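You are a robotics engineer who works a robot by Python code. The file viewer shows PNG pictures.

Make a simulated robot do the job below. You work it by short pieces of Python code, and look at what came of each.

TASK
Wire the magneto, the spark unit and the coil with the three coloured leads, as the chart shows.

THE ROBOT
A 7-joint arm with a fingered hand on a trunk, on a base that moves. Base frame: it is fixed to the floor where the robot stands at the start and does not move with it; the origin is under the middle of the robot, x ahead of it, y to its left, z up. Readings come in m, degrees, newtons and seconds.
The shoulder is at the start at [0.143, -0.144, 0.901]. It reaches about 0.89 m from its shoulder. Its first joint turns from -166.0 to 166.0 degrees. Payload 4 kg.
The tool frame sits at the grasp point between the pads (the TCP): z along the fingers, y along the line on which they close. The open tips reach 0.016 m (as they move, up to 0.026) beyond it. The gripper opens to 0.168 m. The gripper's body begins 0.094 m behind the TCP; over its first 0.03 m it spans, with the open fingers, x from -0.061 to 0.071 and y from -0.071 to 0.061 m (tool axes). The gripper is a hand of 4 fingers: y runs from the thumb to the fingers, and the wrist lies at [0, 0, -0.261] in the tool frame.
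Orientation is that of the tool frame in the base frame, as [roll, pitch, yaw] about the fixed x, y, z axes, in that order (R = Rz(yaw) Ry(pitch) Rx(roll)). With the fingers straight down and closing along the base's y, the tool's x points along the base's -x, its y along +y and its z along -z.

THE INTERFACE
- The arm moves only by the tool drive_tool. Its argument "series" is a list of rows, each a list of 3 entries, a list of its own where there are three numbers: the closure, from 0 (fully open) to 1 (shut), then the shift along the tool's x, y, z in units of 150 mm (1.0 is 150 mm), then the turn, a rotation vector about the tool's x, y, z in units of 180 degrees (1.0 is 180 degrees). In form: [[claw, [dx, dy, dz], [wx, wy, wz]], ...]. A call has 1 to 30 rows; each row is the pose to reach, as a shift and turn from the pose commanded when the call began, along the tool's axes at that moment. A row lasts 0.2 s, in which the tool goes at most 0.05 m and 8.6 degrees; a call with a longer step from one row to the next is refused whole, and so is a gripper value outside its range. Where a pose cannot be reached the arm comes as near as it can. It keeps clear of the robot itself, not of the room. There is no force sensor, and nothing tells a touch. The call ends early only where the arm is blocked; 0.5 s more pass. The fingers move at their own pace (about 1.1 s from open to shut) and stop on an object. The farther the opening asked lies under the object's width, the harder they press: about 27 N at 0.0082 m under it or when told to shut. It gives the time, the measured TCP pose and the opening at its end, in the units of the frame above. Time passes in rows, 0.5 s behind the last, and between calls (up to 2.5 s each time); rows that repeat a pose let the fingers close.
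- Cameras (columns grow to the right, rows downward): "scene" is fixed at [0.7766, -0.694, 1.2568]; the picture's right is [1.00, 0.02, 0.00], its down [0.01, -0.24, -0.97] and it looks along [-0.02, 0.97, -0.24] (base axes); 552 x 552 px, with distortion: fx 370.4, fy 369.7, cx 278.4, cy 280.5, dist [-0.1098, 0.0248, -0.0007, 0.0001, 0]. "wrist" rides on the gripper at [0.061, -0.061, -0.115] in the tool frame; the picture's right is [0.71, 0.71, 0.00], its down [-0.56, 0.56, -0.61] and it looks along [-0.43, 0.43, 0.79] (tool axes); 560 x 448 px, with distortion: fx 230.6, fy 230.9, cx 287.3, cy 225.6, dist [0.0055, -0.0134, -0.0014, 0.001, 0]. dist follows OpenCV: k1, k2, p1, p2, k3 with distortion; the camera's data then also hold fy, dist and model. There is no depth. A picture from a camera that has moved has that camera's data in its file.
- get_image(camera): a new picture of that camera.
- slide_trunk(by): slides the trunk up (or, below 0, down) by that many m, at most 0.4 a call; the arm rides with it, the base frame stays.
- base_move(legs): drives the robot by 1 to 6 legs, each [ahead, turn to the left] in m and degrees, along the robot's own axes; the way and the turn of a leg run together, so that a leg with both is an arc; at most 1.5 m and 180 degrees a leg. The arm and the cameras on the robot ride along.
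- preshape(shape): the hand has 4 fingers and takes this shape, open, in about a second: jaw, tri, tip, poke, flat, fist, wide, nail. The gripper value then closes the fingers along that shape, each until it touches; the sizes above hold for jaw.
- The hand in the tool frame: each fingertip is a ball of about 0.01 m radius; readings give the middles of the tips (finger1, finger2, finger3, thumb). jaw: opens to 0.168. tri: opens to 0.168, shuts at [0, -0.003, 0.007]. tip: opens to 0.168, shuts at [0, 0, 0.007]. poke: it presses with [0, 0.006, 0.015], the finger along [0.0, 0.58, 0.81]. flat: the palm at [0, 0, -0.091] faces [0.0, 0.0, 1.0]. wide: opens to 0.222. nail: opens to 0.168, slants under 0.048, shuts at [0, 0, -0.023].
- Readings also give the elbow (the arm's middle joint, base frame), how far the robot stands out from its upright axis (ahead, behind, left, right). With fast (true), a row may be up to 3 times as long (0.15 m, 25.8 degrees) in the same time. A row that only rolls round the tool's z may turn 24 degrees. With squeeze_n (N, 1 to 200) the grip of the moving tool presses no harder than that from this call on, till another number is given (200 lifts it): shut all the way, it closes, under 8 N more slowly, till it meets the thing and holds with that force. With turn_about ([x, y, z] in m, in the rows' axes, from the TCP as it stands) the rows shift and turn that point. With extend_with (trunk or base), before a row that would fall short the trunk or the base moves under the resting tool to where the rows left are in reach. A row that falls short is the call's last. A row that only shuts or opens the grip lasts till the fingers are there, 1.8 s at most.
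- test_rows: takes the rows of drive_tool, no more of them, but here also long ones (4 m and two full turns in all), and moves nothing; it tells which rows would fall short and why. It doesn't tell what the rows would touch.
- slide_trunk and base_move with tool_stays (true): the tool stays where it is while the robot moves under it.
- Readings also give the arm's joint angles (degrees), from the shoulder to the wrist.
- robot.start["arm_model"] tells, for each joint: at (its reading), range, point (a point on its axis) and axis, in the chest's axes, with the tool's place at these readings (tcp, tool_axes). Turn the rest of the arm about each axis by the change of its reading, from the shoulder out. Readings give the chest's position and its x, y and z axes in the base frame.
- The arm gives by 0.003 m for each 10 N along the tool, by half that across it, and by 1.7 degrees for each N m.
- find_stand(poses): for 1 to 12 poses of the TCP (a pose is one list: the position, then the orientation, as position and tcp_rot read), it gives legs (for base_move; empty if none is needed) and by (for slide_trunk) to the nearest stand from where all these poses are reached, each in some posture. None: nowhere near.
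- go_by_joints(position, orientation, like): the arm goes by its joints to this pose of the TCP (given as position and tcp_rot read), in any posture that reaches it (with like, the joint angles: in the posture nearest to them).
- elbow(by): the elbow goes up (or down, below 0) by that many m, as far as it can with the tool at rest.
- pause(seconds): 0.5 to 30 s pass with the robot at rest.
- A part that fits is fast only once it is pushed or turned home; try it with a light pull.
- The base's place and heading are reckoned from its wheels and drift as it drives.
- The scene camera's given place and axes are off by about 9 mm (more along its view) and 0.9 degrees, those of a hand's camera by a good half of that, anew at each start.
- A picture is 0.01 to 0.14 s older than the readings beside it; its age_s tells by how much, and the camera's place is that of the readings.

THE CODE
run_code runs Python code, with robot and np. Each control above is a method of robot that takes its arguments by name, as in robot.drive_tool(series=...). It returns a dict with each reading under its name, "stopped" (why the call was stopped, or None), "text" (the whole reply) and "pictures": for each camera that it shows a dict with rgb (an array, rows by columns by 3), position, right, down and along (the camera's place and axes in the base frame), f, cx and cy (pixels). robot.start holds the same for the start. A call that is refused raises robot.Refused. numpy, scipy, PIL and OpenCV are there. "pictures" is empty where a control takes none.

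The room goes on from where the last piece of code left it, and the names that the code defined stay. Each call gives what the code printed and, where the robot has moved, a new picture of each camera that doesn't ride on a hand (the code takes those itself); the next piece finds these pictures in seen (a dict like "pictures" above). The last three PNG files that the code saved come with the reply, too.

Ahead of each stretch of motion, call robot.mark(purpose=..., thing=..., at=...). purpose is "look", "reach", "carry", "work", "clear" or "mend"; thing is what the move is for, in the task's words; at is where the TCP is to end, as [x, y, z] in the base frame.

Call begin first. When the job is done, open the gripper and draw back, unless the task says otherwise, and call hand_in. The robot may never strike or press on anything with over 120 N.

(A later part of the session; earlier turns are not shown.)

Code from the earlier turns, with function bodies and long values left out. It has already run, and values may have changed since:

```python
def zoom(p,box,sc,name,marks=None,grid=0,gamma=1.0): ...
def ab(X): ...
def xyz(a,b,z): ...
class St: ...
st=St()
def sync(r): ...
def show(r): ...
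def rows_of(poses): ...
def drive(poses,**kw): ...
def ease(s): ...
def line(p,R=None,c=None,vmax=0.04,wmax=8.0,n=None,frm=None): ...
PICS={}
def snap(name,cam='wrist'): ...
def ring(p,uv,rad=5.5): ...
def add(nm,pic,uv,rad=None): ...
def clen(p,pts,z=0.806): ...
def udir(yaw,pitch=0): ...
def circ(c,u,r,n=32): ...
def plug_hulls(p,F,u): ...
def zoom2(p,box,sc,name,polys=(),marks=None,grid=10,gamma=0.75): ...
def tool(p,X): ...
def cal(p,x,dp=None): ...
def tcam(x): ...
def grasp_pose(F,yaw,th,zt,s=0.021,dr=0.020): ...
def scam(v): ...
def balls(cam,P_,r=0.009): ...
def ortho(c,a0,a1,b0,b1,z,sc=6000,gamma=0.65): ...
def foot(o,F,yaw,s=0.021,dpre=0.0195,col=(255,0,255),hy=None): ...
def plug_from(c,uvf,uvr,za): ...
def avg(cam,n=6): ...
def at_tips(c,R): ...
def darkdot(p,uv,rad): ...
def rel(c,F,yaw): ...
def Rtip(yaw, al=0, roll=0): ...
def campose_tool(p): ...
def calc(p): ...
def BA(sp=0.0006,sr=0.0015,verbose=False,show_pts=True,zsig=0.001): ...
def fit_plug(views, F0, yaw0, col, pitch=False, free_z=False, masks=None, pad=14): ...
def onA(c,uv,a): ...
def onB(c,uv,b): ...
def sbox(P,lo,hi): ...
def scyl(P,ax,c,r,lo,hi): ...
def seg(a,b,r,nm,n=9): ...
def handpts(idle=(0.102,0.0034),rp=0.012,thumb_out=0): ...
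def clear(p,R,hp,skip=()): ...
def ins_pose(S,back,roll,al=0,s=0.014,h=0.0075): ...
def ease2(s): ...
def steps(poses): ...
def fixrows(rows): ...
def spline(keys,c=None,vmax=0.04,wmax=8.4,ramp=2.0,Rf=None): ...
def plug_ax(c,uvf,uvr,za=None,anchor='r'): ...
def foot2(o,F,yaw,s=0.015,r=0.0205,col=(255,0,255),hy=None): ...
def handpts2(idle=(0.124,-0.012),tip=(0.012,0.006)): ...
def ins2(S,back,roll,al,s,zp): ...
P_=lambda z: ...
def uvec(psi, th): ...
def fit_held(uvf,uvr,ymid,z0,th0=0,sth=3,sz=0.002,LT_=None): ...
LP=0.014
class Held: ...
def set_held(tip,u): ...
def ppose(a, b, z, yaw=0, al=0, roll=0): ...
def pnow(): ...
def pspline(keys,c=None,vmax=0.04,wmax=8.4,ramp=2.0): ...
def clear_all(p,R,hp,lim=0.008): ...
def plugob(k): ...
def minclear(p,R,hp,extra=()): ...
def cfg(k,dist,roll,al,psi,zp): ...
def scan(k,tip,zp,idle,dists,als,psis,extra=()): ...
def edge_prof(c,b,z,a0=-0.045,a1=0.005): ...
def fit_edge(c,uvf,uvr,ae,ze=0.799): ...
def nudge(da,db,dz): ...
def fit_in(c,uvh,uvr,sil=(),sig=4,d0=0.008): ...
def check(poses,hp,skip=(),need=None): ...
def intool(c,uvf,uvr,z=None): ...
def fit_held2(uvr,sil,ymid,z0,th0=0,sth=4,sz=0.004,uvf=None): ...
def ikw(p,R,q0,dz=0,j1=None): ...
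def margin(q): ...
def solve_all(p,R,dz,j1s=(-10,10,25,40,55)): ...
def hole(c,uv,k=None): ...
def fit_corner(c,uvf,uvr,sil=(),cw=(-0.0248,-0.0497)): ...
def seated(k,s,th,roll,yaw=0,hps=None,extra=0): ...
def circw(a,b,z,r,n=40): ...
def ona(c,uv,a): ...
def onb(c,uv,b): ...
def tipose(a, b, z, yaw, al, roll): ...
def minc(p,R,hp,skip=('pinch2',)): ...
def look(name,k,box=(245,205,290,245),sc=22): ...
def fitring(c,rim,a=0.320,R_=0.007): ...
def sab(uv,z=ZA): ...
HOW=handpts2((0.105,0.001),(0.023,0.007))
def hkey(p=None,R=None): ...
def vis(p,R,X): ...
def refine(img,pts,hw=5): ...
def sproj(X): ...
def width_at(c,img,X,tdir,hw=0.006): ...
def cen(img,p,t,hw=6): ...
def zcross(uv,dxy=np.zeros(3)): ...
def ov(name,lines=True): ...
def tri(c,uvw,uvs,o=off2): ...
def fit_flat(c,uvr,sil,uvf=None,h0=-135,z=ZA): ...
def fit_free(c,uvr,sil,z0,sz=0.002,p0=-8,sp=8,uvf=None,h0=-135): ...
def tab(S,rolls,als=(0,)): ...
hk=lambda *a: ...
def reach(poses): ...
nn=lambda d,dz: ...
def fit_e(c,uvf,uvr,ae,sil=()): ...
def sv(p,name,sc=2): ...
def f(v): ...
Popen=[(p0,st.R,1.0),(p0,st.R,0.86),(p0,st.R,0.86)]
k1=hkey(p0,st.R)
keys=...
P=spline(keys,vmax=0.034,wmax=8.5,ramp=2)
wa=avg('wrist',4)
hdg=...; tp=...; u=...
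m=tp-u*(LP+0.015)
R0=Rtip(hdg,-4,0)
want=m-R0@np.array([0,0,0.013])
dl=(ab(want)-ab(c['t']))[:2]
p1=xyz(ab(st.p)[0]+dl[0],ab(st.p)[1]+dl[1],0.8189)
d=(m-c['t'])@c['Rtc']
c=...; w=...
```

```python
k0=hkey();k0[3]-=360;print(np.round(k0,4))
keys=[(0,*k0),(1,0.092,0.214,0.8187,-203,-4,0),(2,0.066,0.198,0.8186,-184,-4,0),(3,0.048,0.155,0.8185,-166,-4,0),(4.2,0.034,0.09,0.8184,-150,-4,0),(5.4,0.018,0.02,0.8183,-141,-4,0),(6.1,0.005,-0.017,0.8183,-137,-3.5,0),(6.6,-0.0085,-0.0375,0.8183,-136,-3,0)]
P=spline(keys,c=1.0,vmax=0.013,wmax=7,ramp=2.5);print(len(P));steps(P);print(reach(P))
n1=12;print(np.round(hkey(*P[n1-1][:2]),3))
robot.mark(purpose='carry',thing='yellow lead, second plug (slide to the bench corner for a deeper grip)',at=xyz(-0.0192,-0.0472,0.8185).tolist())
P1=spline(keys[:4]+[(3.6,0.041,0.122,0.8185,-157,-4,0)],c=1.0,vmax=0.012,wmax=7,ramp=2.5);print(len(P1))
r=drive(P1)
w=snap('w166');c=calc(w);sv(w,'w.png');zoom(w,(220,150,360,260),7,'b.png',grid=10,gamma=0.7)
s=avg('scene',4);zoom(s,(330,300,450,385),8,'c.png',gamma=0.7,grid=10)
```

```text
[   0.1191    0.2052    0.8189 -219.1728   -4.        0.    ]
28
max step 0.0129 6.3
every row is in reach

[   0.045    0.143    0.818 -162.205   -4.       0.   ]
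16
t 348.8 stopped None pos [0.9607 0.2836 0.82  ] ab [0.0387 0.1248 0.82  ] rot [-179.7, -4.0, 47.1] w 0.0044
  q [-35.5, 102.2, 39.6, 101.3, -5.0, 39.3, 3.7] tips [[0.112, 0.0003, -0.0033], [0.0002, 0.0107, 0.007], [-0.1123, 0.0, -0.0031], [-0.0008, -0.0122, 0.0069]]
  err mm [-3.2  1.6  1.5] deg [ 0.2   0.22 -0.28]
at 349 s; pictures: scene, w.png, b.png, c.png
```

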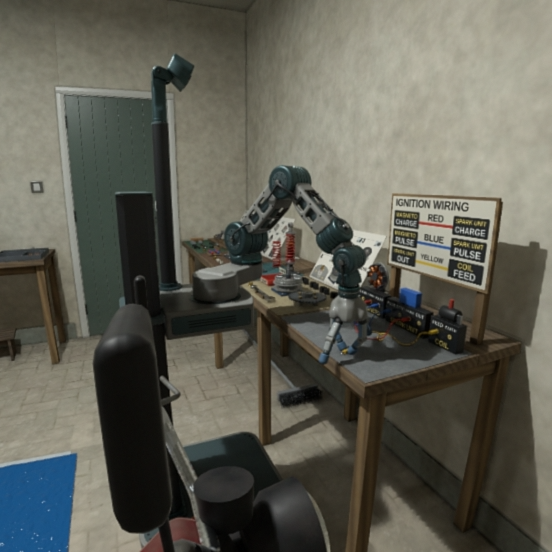

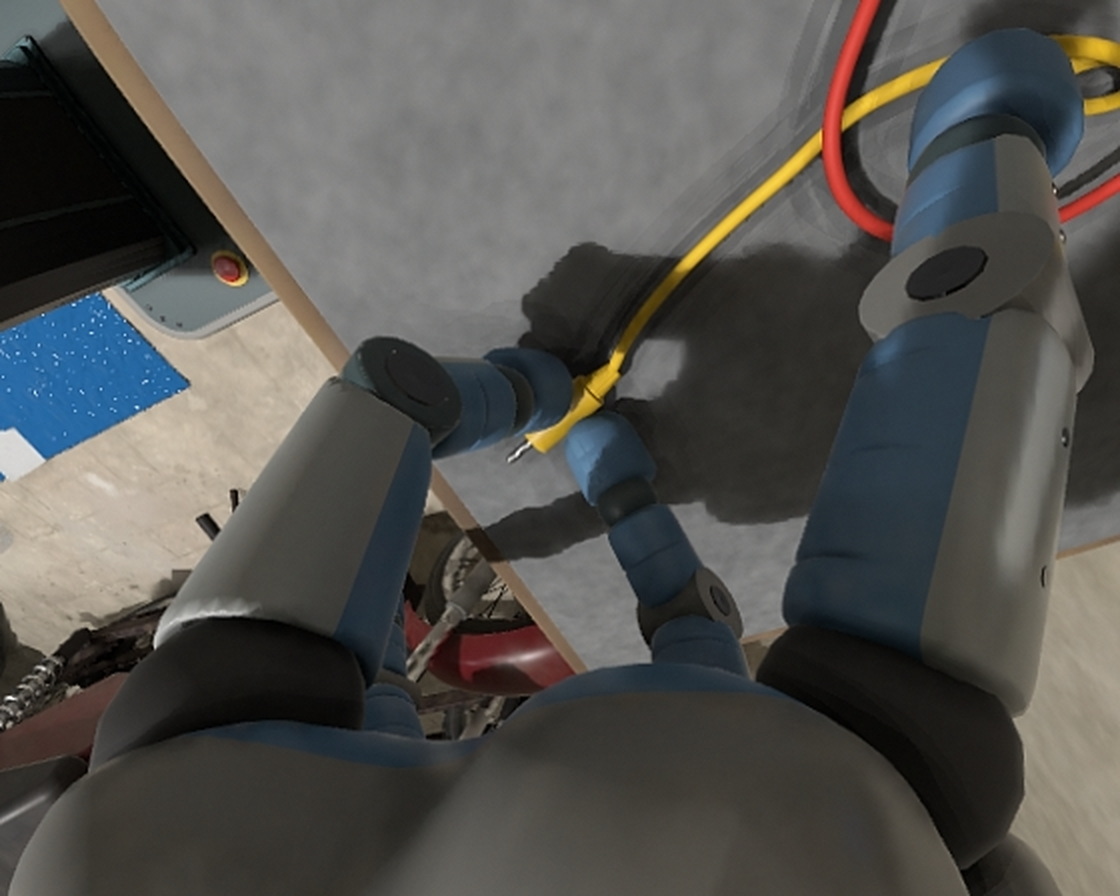

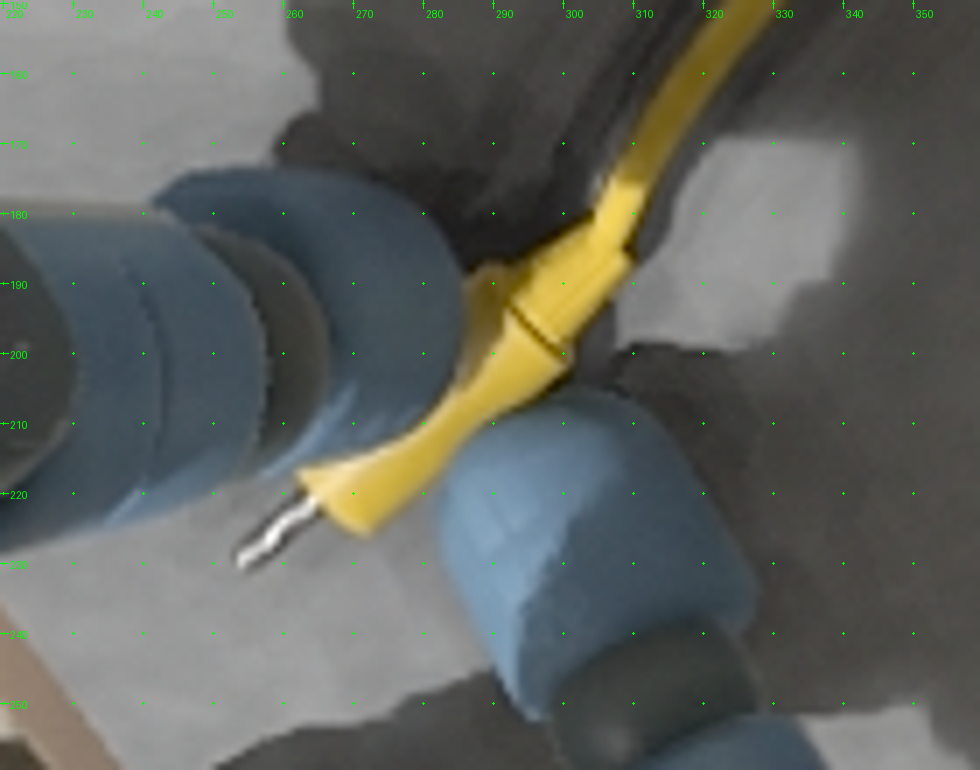

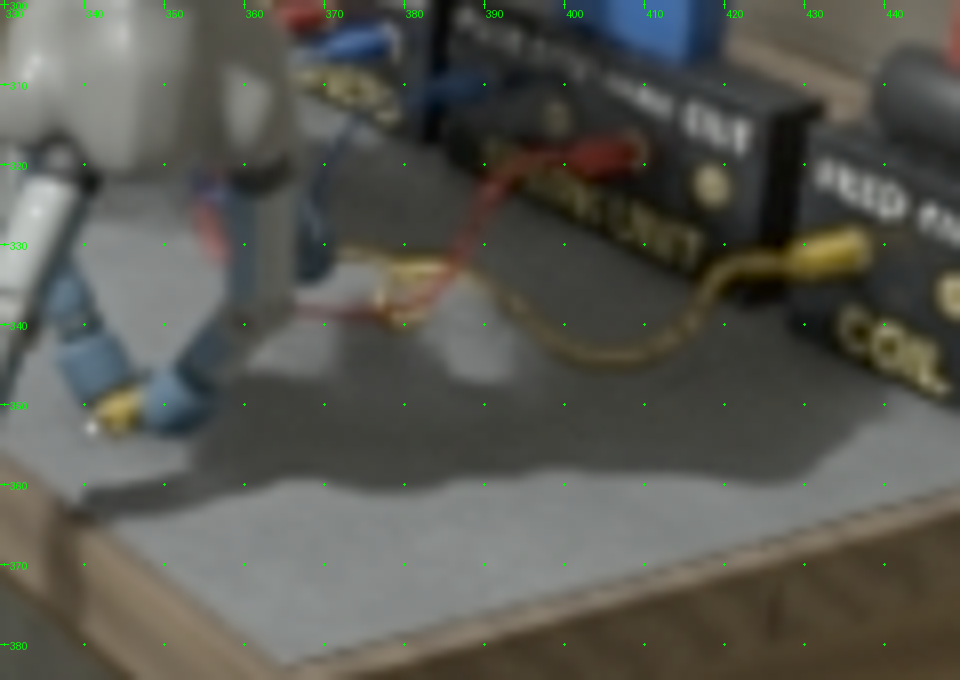

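```python
k0=hkey()
keys=[(0,*k0),(1,0.033,0.08,0.8180,-149,-4,0),(2.2,0.024,0.03,0.8180,-143,-4,0)]
P=spline(keys,c=1.0,vmax=0.012,wmax=7,ramp=2.5);print(len(P))
r=drive(P)
w=snap('w167');c=calc(w);sv(w,'w.png');zoom(w,(220,150,360,260),7,'b.png',grid=10,gamma=0.7)
s=avg('scene',4);zoom(s,(330,300,450,385),8,'c.png',gamma=0.7,grid=10)
```

```text
11
t 351.4 stopped None pos [0.9853 0.1937 0.8202] ab [0.024  0.0327 0.8202] rot [-179.7, -4.1, 61.2] w 0.0046
  q [-21.1, 95.0, 46.7, 87.5, -5.6, 47.5, -16.8] tips [[0.112, 0.0003, -0.0033], [0.0002, 0.0107, 0.007], [-0.1123, 0.0, -0.0031], [-0.0008, -0.0122, 0.0069]]
  err mm [-1.2  2.5  2.2] deg [ 0.23  0.21 -0.18]
at 351 s; pictures: scene, w.png, b.png, c.png
```

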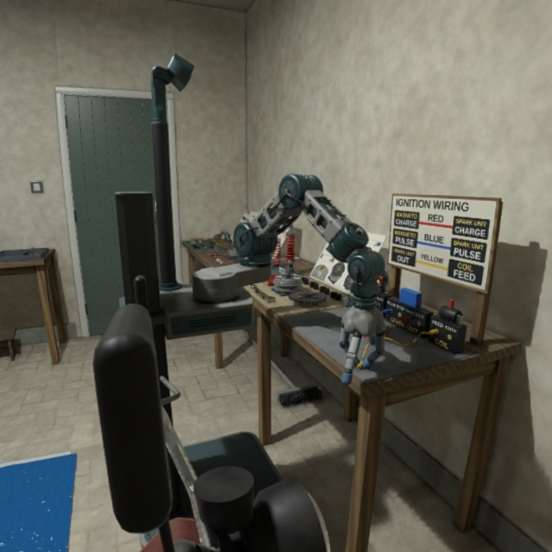

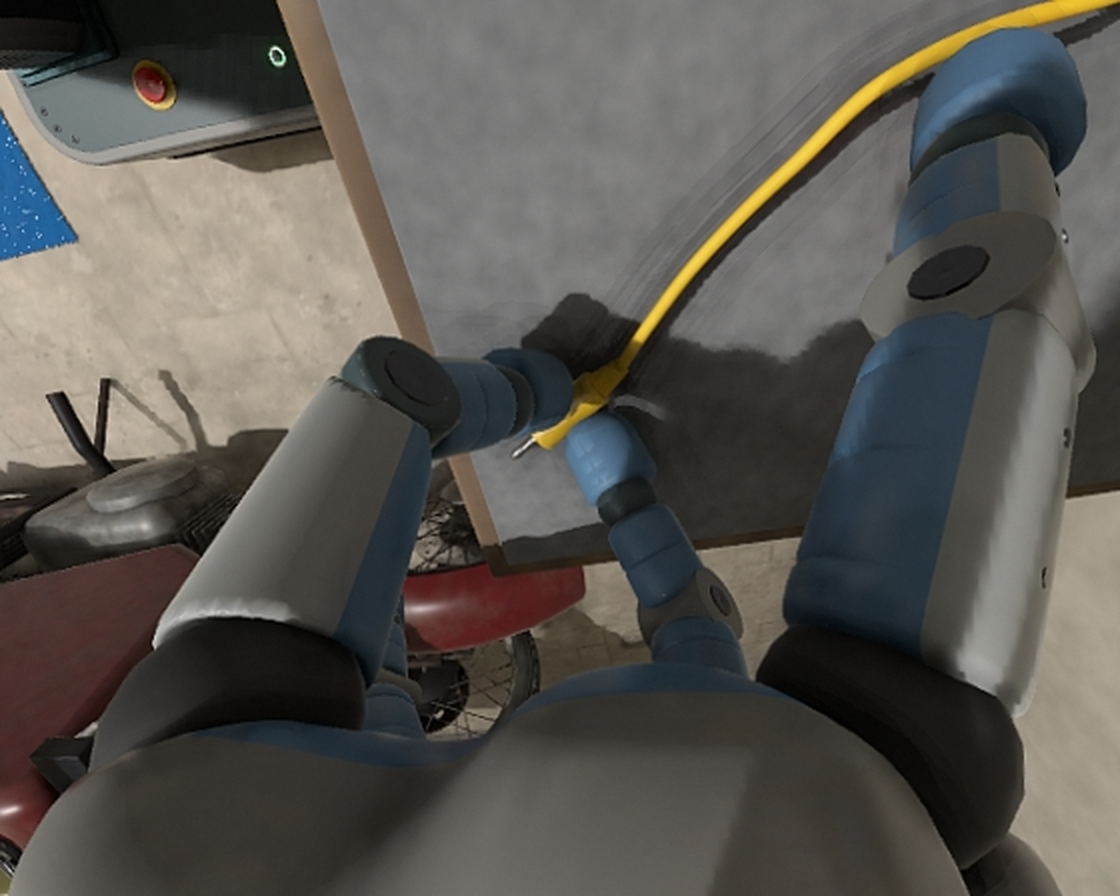

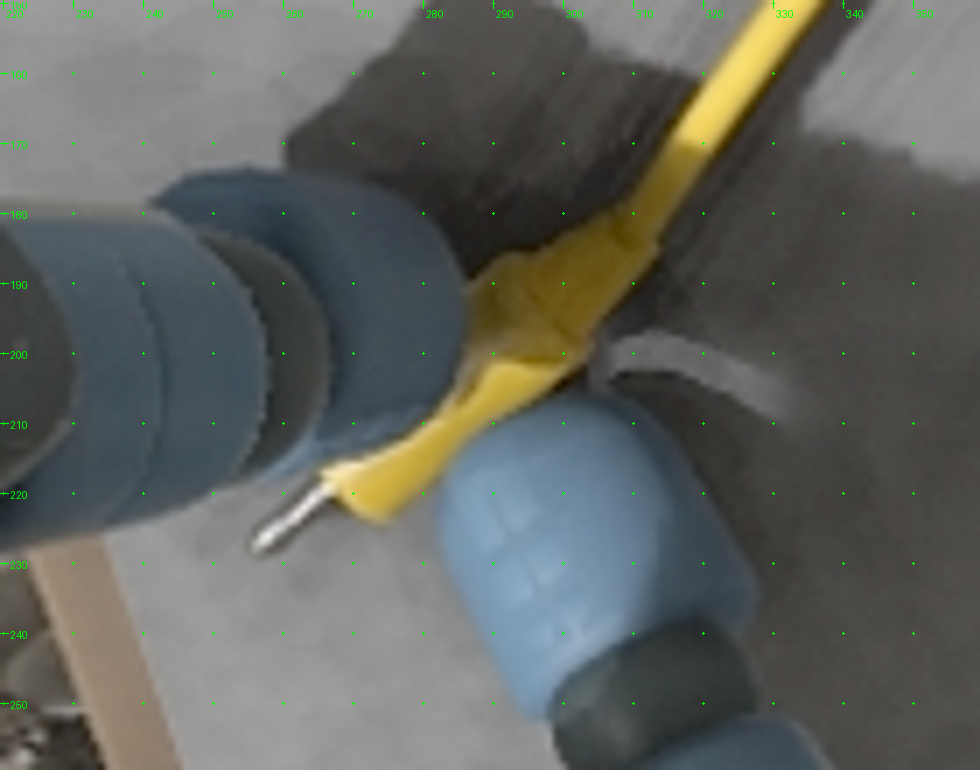

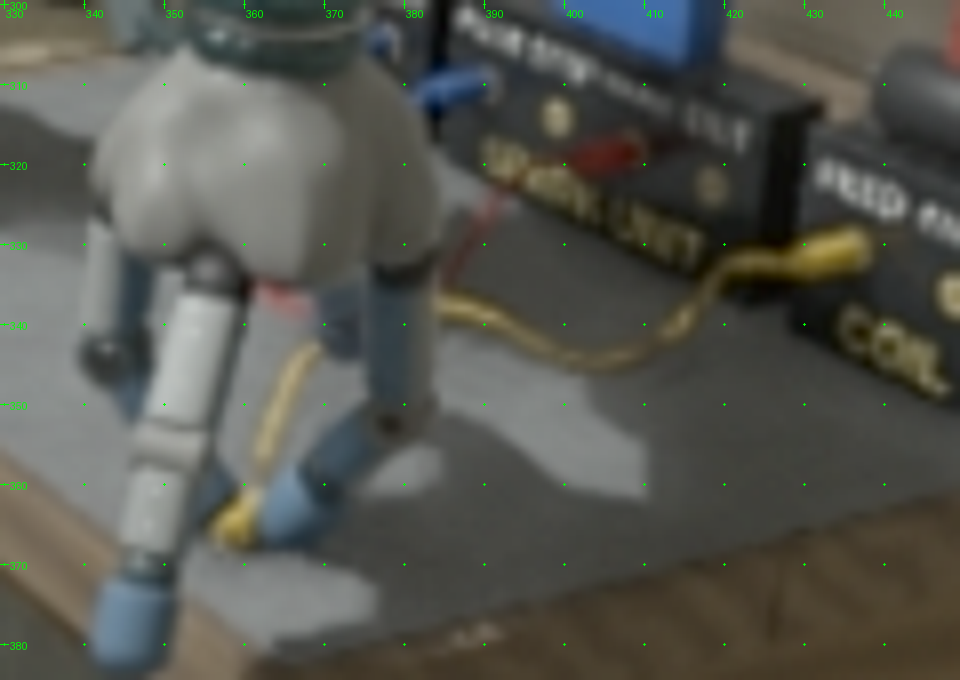

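```python
wa=avg('wrist',4);cc=dict(c,rgb=wa['rgb'])
im,d,px,sc_=ortho(cc,-0.06,0.2,-0.08,0.2,0.803,sc=3600);im.save('o.png')
s=avg('scene',10);zoom(s,(352,318,422,360),14,'c.png',gamma=0.6,grid=5)
for uv in [(366,345),(362,355),(385,337.5),(390,339),(397,343),(404,344.5),(412,341.5),(385,334),(362,336),(367,337.5)]: print(uv,sab(uv,0.803),sab(uv,0.81))
f,r_=intool(c,(255.3,227.8),(311.3,182.3))
```

```text
(366, 345) [0.1205 0.1396 0.803 ] [0.1104 0.1268 0.81  ]
(362, 355) [0.068  0.0874 0.803 ] [0.0588 0.0755 0.81  ]
(385, 337.5) [0.2108 0.162  0.803 ] [0.1993 0.1489 0.81  ]
(390, 339) [0.2172 0.1457 0.803 ] [0.2056 0.1329 0.81  ]
(397, 343) [0.2161 0.112  0.803 ] [0.2045 0.0996 0.81  ]
(404, 344.5) [0.2278 0.0941 0.803 ] [0.2161 0.082  0.81  ]
(412, 341.5) [0.2664 0.1012 0.803 ] [0.2541 0.089  0.81  ]
(385, 334) [0.2298 0.1853 0.803 ] [0.2181 0.1718 0.81  ]
(362, 336) [0.1516 0.2025 0.803 ] [0.1411 0.1887 0.81  ]
(367, 337.5) [0.1587 0.1858 0.803 ] [0.148  0.1723 0.81  ]
tip [-26.4  -2.1  11.9] boot [22.6  0.7 15.5] len 49.2 heading -146.4 s 12.4 [0.0018 0.0191 0.807 ]
at 351 s; pictures: o.png, c.png
```

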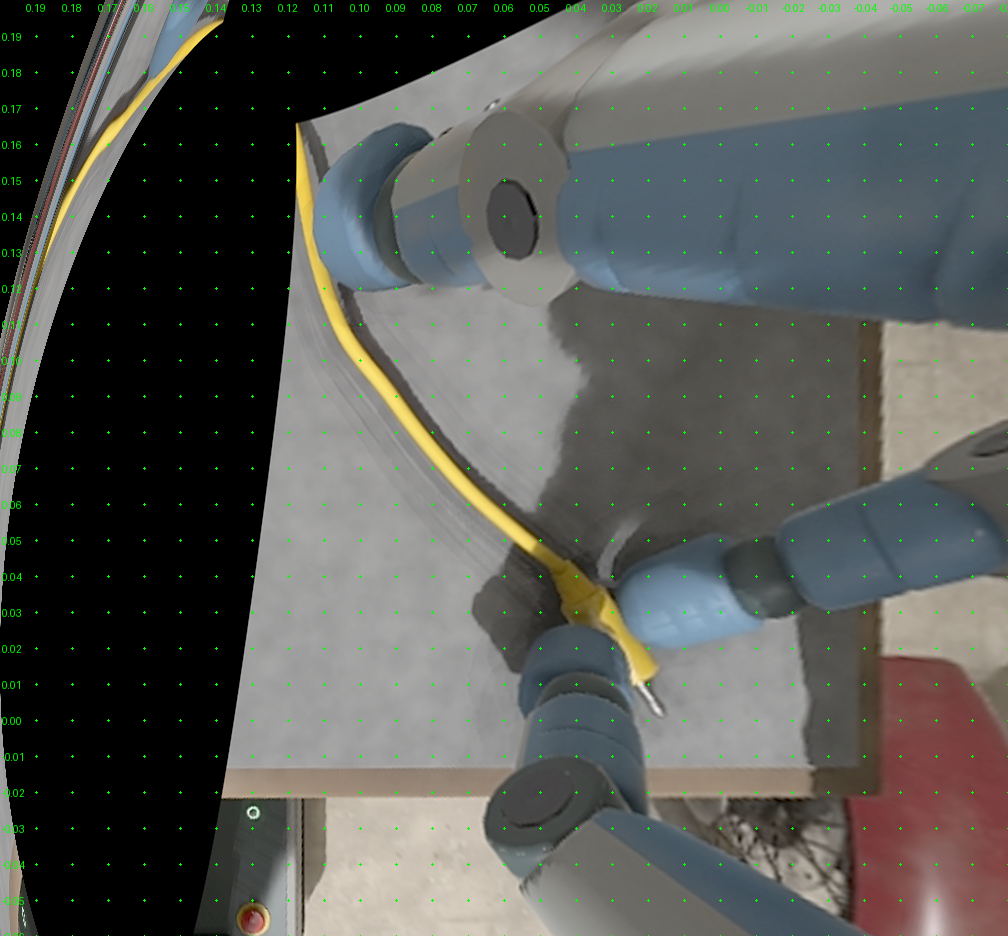

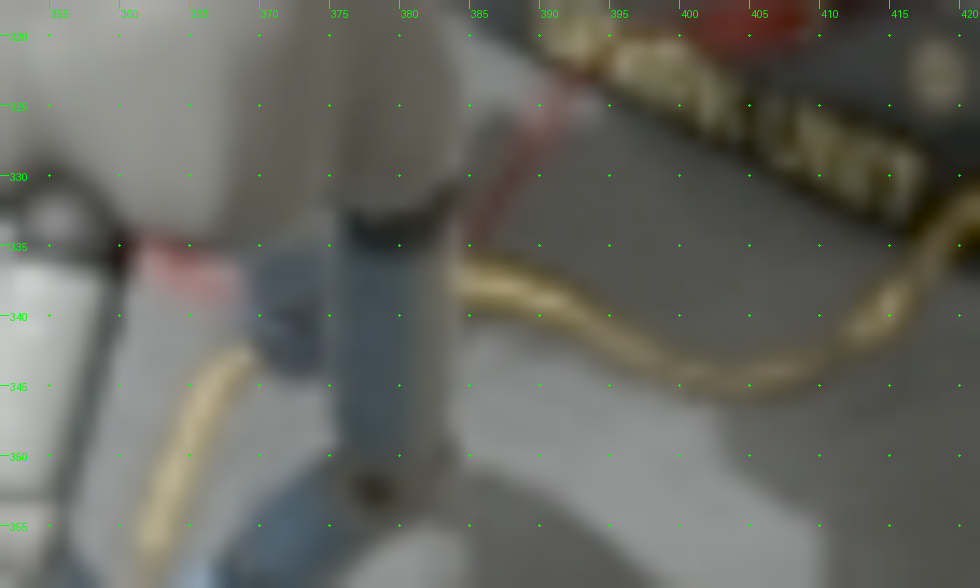

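```python
k0=hkey()
keys=[(0,*k0),(1,0.012,-0.008,0.8180,-138,-3.5,0),(1.9,-0.0085,-0.0375,0.8180,-134.5,-3,0)]
P=spline(keys,c=1.0,vmax=0.011,wmax=7,ramp=2.5);print(len(P))
r=drive(P)
w=snap('w168');c=calc(w);wa=avg('wrist',3);sv(wa,'w.png');zoom(wa,(240,160,340,245),10,'b.png',grid=5,gamma=0.7)
s=avg('scene',6);zoom(s,(340,300,450,395),9,'c.png',gamma=0.7,grid=10)
```

```text
10
t 353.6 stopped None pos [0.9829 0.1177 0.8209] ab [-0.0096 -0.0355  0.8209] rot [-179.9, -3.5, 69.9] w 0.0045
  q [-10.6, 89.9, 51.5, 77.2, -4.5, 53.3, -31.1] tips [[0.112, 0.0003, -0.0033], [-0.0001, 0.0119, 0.0068], [-0.1123, 0.0, -0.0031], [-0.0008, -0.0122, 0.0069]]
  err mm [-1.9  1.4  2.9] deg [ 0.5  -0.08  0.01]
at 354 s; pictures: scene, w.png, b.png, c.png
```

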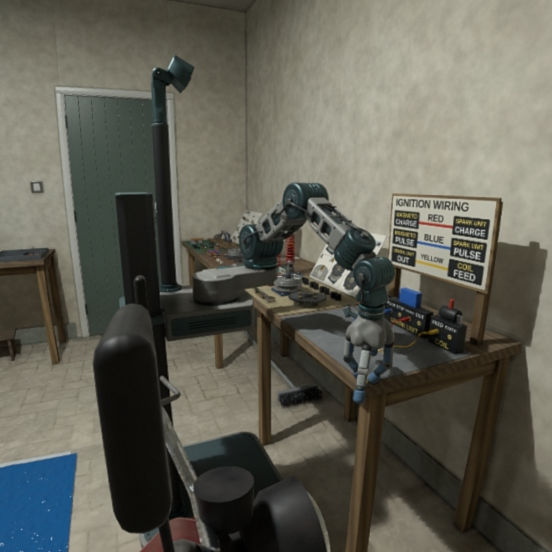

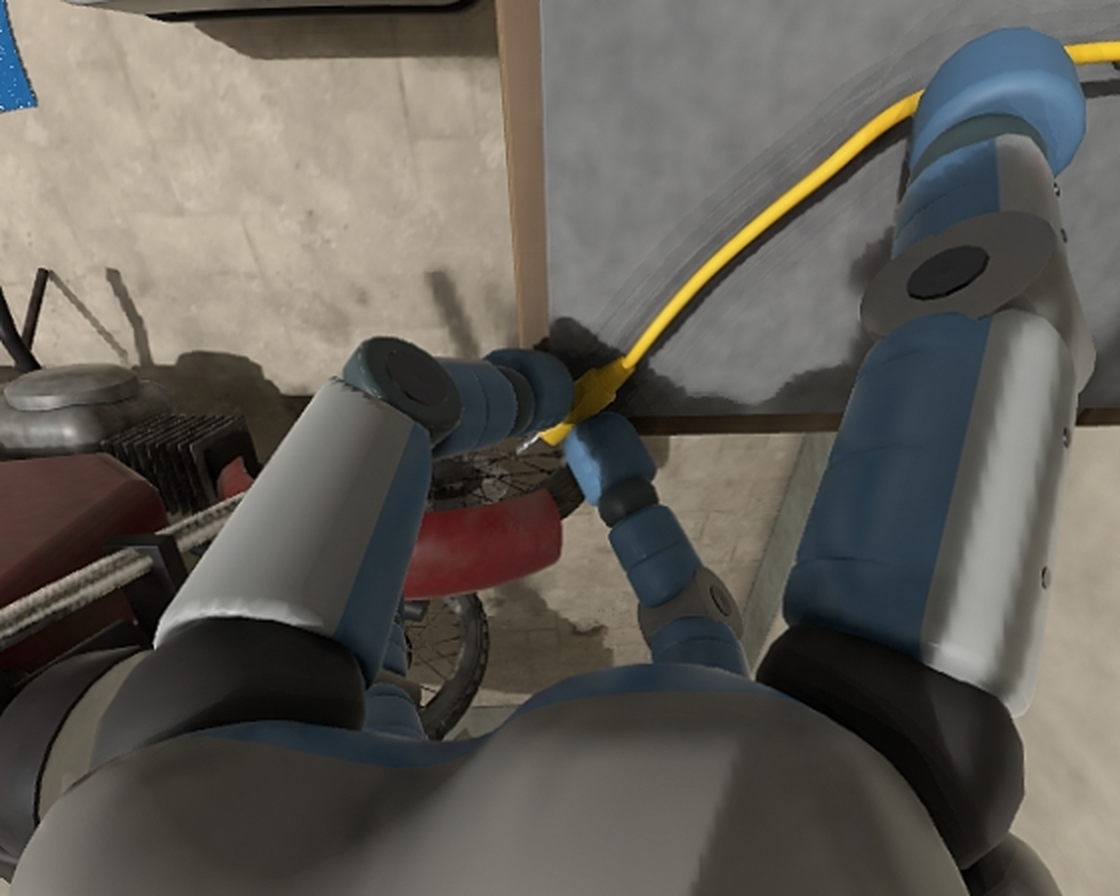

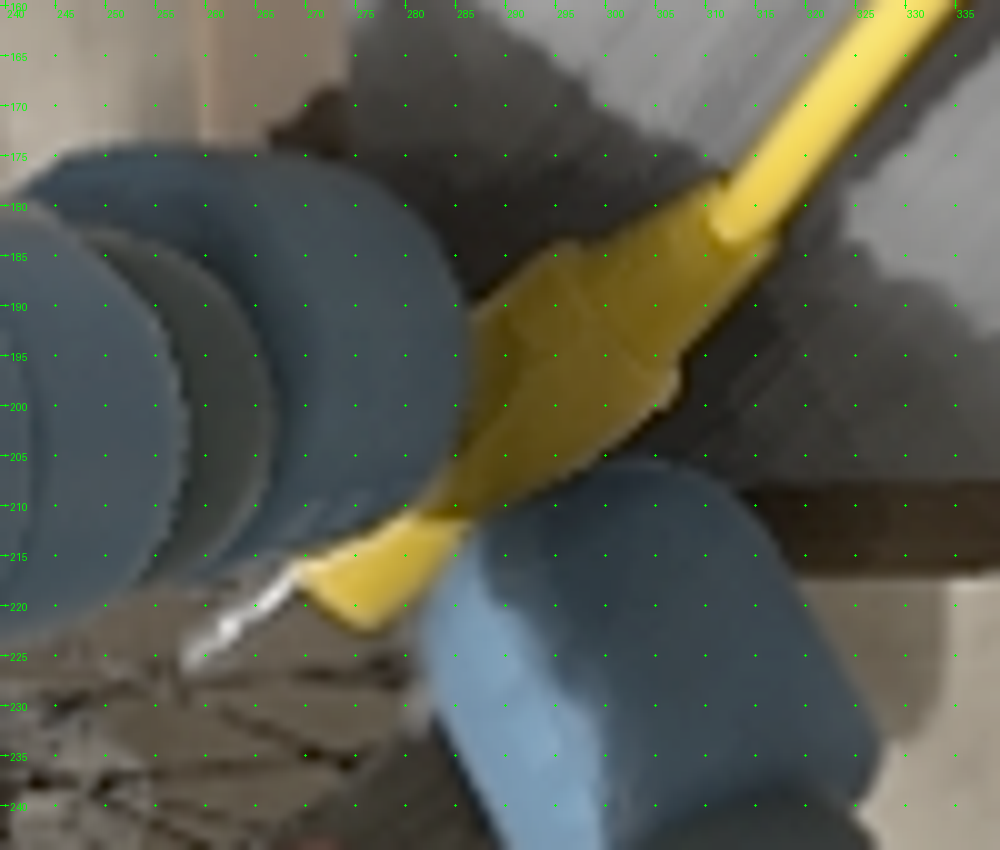

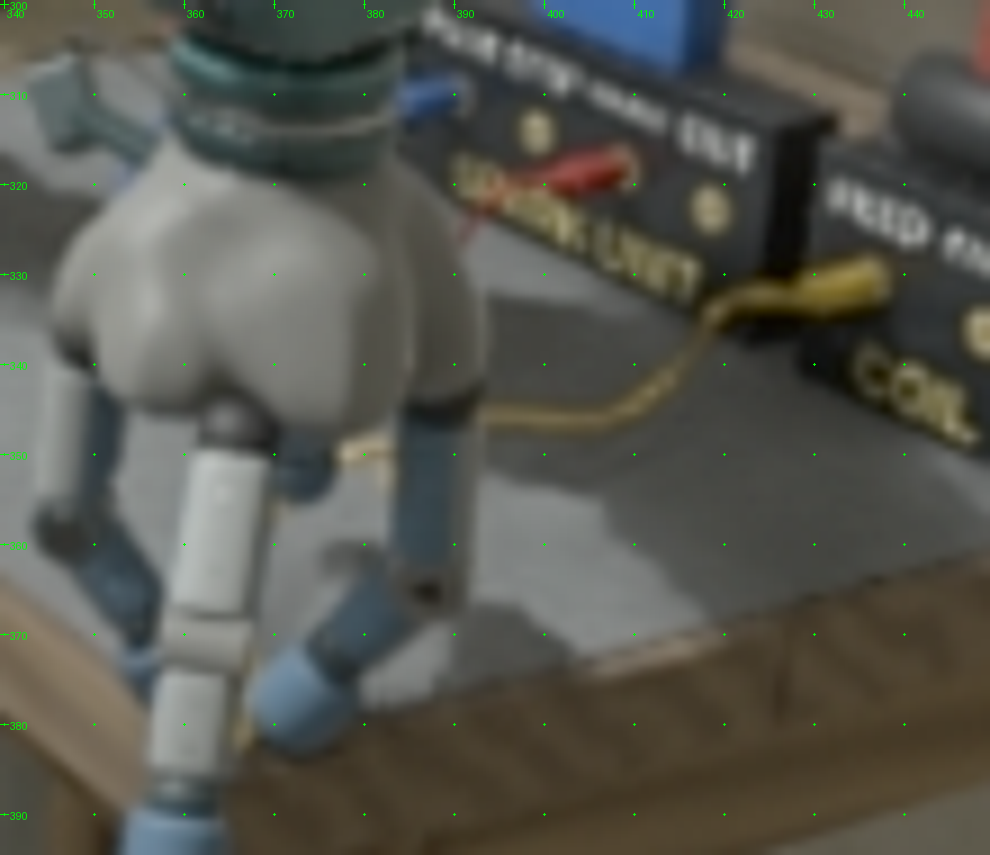

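```python
tp,u,hdg=fit_flat(c,(314.5,180.3),[(287,190),(292,186),(296,183.3),(307.8,198),(303,202.5),(298,206.3),(277,222.5),(270,217.5)],uvf=(258.7,225.6),h0=-138)
f,r_=intool(c,(258.7,225.6),(314.5,180.3))
m13=ab(tp-u*(LP+0.013));print('s13',m13,np.array([-0.0203,-0.0452])-m13[:2])
cc=dict(c,rgb=wa['rgb'])
im,d,px,sc_=ortho(cc,-0.05,0.05,-0.08,0.02,0.800,sc=8000);im.save('b.png')
for k in ('w118','w119','w120','w121'):
    ck=calc(PICS[k]);print(k,ab(ck['t']))
im,d,px,sc_=ortho(calc(PICS['w118']),-0.05,0.05,-0.08,0.02,0.800,sc=8000);im.save('a.png')
```

```text
tip [-0.027  -0.0515  0.807 ] heading -137.2 s14 [-0.0065 -0.0325  0.807 ] [-0.8  0.7 -1.2 -0.9 -0.5 -0.6 -1.  -0.7 -1.7 -1.4 -0.4  1.3]
tip [-23.5  -1.5  12.3] boot [25.   0.9 15.1] len 48.7 heading -137.6 s 9.5 [-0.0268 -0.0509  0.807 ]
s13 [-0.0072 -0.0332  0.807 ] [-0.0131 -0.012 ]
w118 [-0.0107 -0.0361  0.8194]
w119 [-0.0236 -0.0445  0.8188]
w120 [-0.0203 -0.0438  0.8199]
w121 [-0.0223 -0.0451  0.8134]
at 354 s; pictures: b.png, a.png
```

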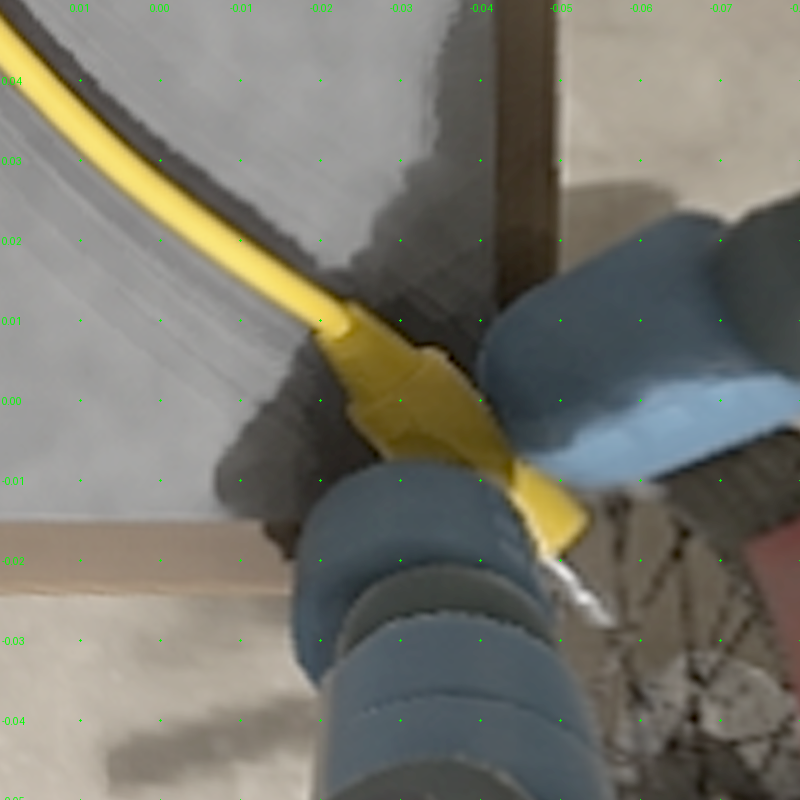

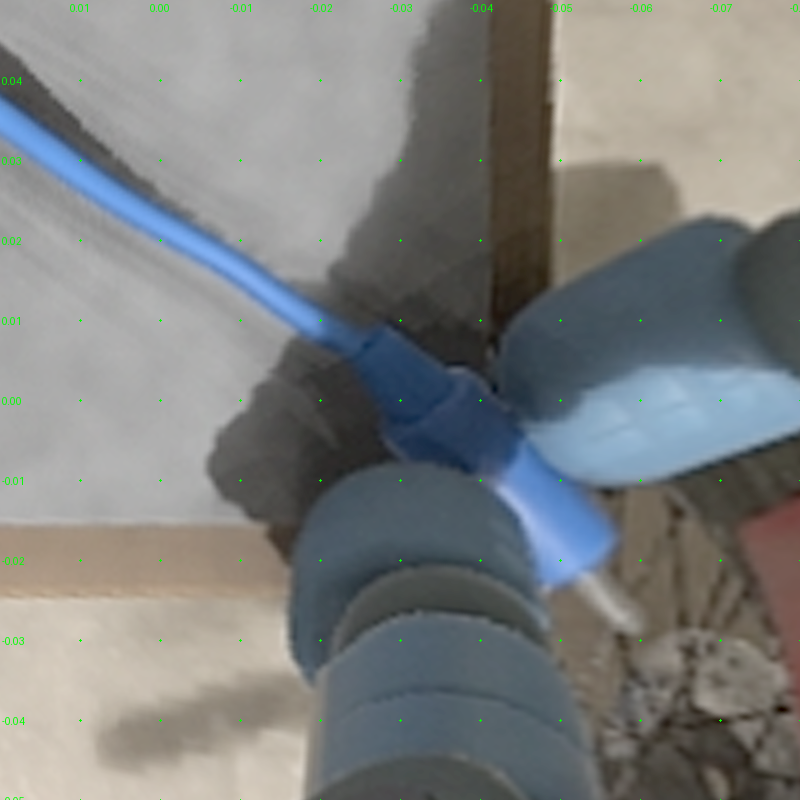

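```python
dl=np.array([-0.0203,-0.0452])-m13[:2]
P=line(nudge(dl[0]-0.0002,dl[1]-0.0004,0.0004),Rtip(-134,-1,0),1.0,n=5)
r=drive(P)
w=snap('w169');c=calc(w);wa=avg('wrist',3);zoom(wa,(240,160,340,245),10,'a.png',grid=5,gamma=0.7)
cc=dict(c,rgb=wa['rgb']);im,d,px,sc_=ortho(cc,-0.05,0.05,-0.08,0.02,0.800,sc=8000);im.save('b.png')
im,d,px,sc_=ortho(calc(PICS['w119']),-0.05,0.05,-0.08,0.02,0.800,sc=8000);im.save('c.png')
```

```text
t 354.9 stopped None pos [0.9738 0.1006 0.8195] ab [-0.025  -0.0473  0.8195] rot [-179.9, -1.2, 70.0] w 0.0039
  q [-9.8, 89.7, 51.8, 76.5, -1.4, 52.5, -34.4] tips [[0.112, 0.0003, -0.0033], [-0.0001, 0.0119, 0.0068], [-0.1123, 0.0, -0.0031], [0.0002, -0.0114, 0.0072]]
  err mm [-3.9  1.1  1.1] deg [ 0.22  0.03 -0.4 ]
at 355 s; pictures: scene, a.png, b.png, c.png
```

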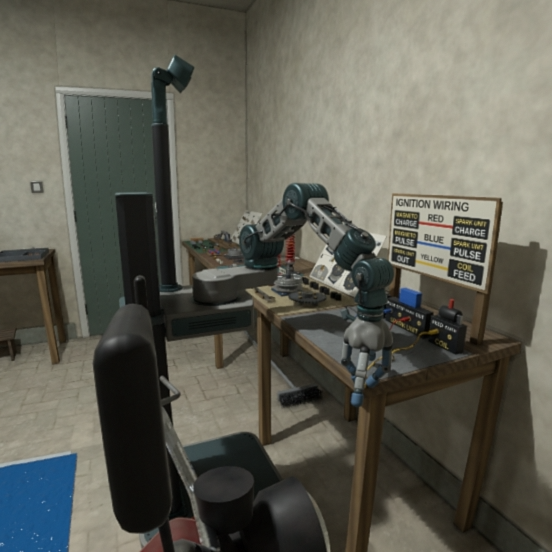

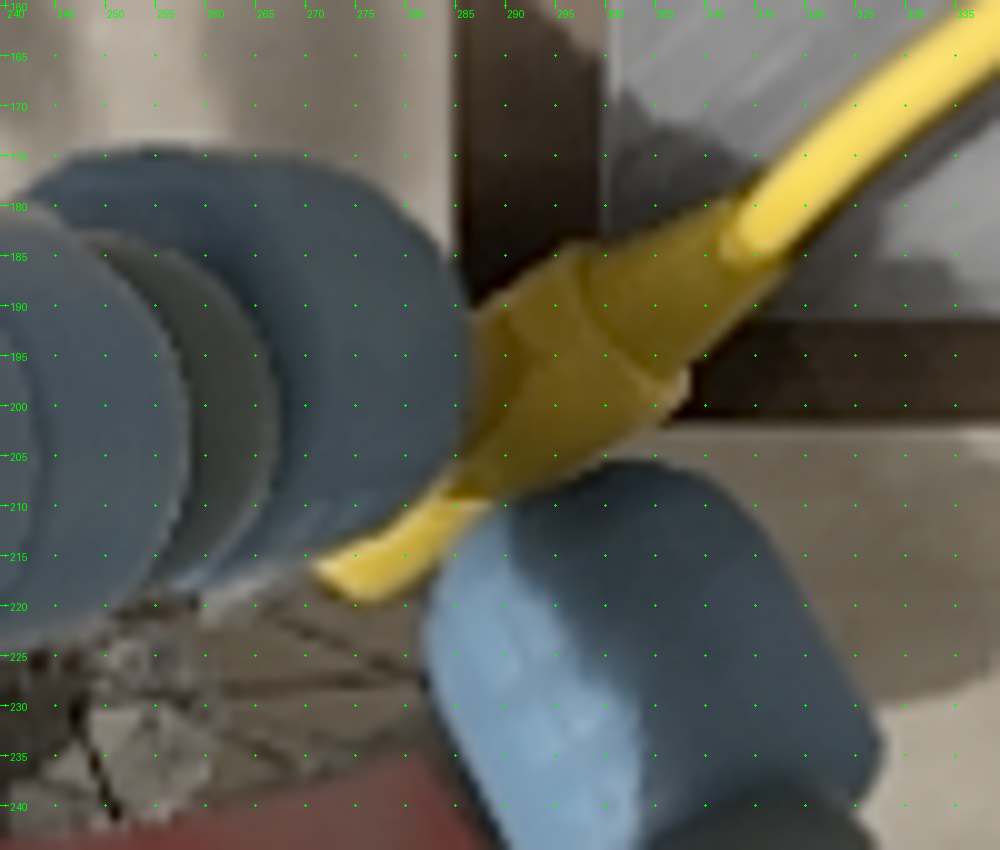

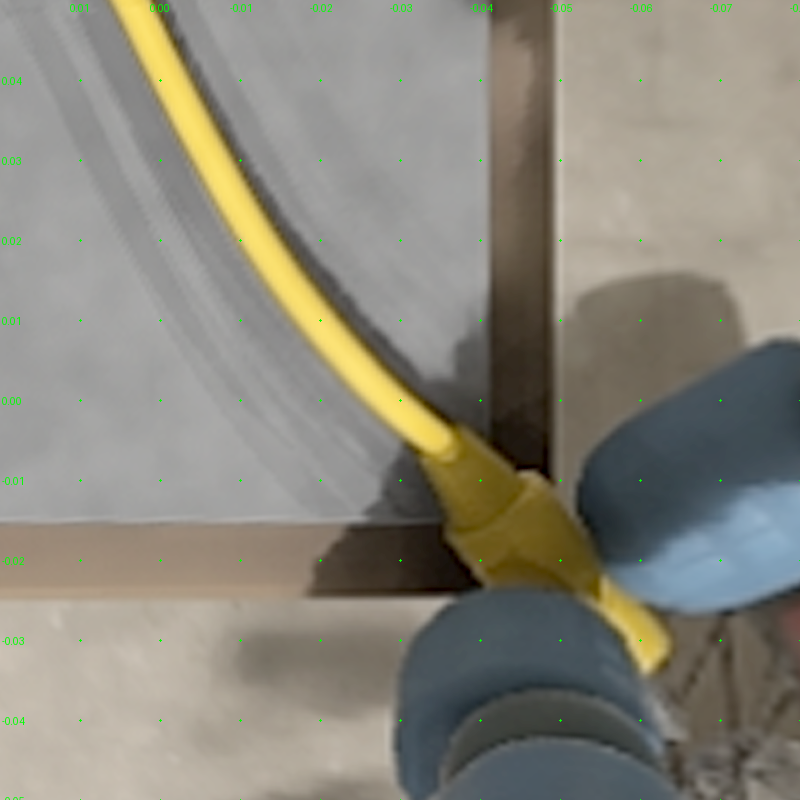

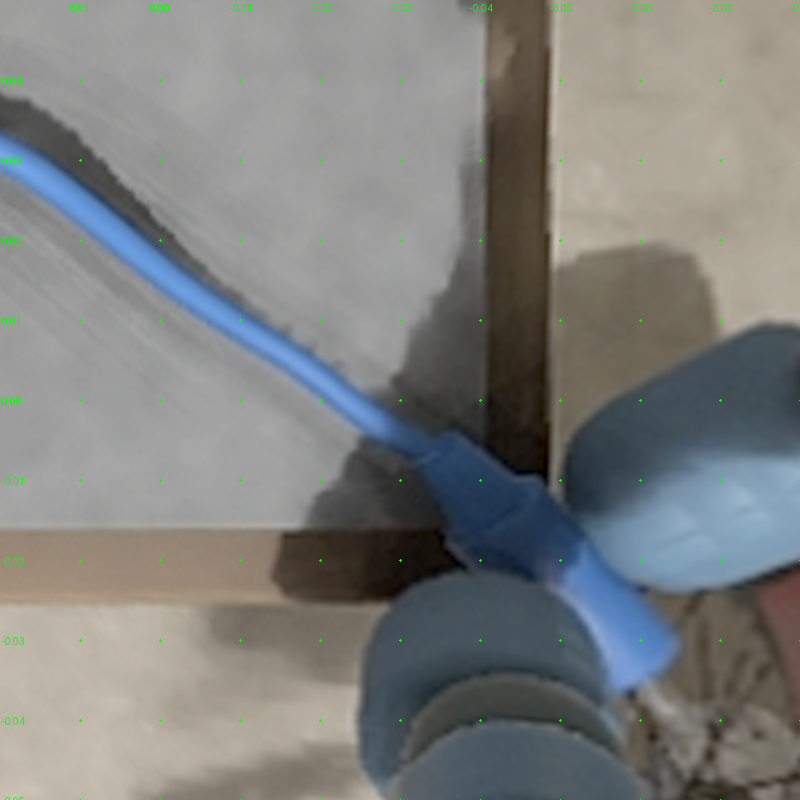

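```python
sily=[(271.5,216.5),(274,218.8),(277.5,219.7),(281,217.5),(301,205.2),(305,202.5),(308.6,198.3),(287,190.5),(292,186.8),(297,183.6)]
tp,u=fit_corner(c,(260.5,221.3),(315.3,182.5),sil=sily,cw=(-0.0248,-0.0492))
zoom2(wa,(240,160,340,245),10,'a.png',polys=plug_hulls(c,tp-u*LP,u))
print(ab(c['t']),ab(st.p))
tpb,ub=fit_corner(calc(PICS['w119']),(260.5,228.3),(311.5,186.2),sil=[(266,218),(269,223),(275,226.3),(280,223),(300,208.3),(304.5,204),(291,190.5)],cw=(-0.0252,-0.0488))
tpb,ub=fit_free(calc(PICS['w120']),(302,181.5),[(259.4,210.5),(262,217),(268,221.2),(273,219),(285,209.3),(295,200.5),(280,187.8),(284,184.6)],0.805,sz=0.001)
s=avg('scene',8);zoom(s,(345,335,440,410),11,'c.png',gamma=0.6,grid=10)
sv(wa,'w.png')
```

```text
tip [-0.0417 -0.0634  0.8025] yaw -136.1 pitch -9.0 [-0.4  0.1 -0.3  0.7 -0.3 -0.8 -0.3  0.7 -1.4 -1.3 -0.3 -1.  -1.1 -0.4  1.2] s13 [-0.0225 -0.0449  0.8067] corner at s 7.2 lateral -1.4
[-0.025  -0.0482  0.8197] [-0.0218 -0.0499  0.8184]
tip [-0.0419 -0.0644  0.8032] yaw -134.7 pitch -6.5 [-1.7  0.9 -2.   1.6 -0.6 -1.4 -1.1  1.  -0.8  0.4 -0.1  1. ] s13 [-0.023  -0.0453  0.8062] corner at s 8.2 lateral -0.9
tip [-0.042  -0.0621  0.8019] heading -132.0 pitch -6.9 s13 [-0.0241 -0.0422  0.8052] in tool [-1.8 -3.7 14.7] [-0.3 -0.1  0.7 -0.2 -0.5  0.6 -0.4 -0.1 -0.8  0.1  0.2  0.1]
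at 355 s; pictures: a.png, c.png, w.png
```

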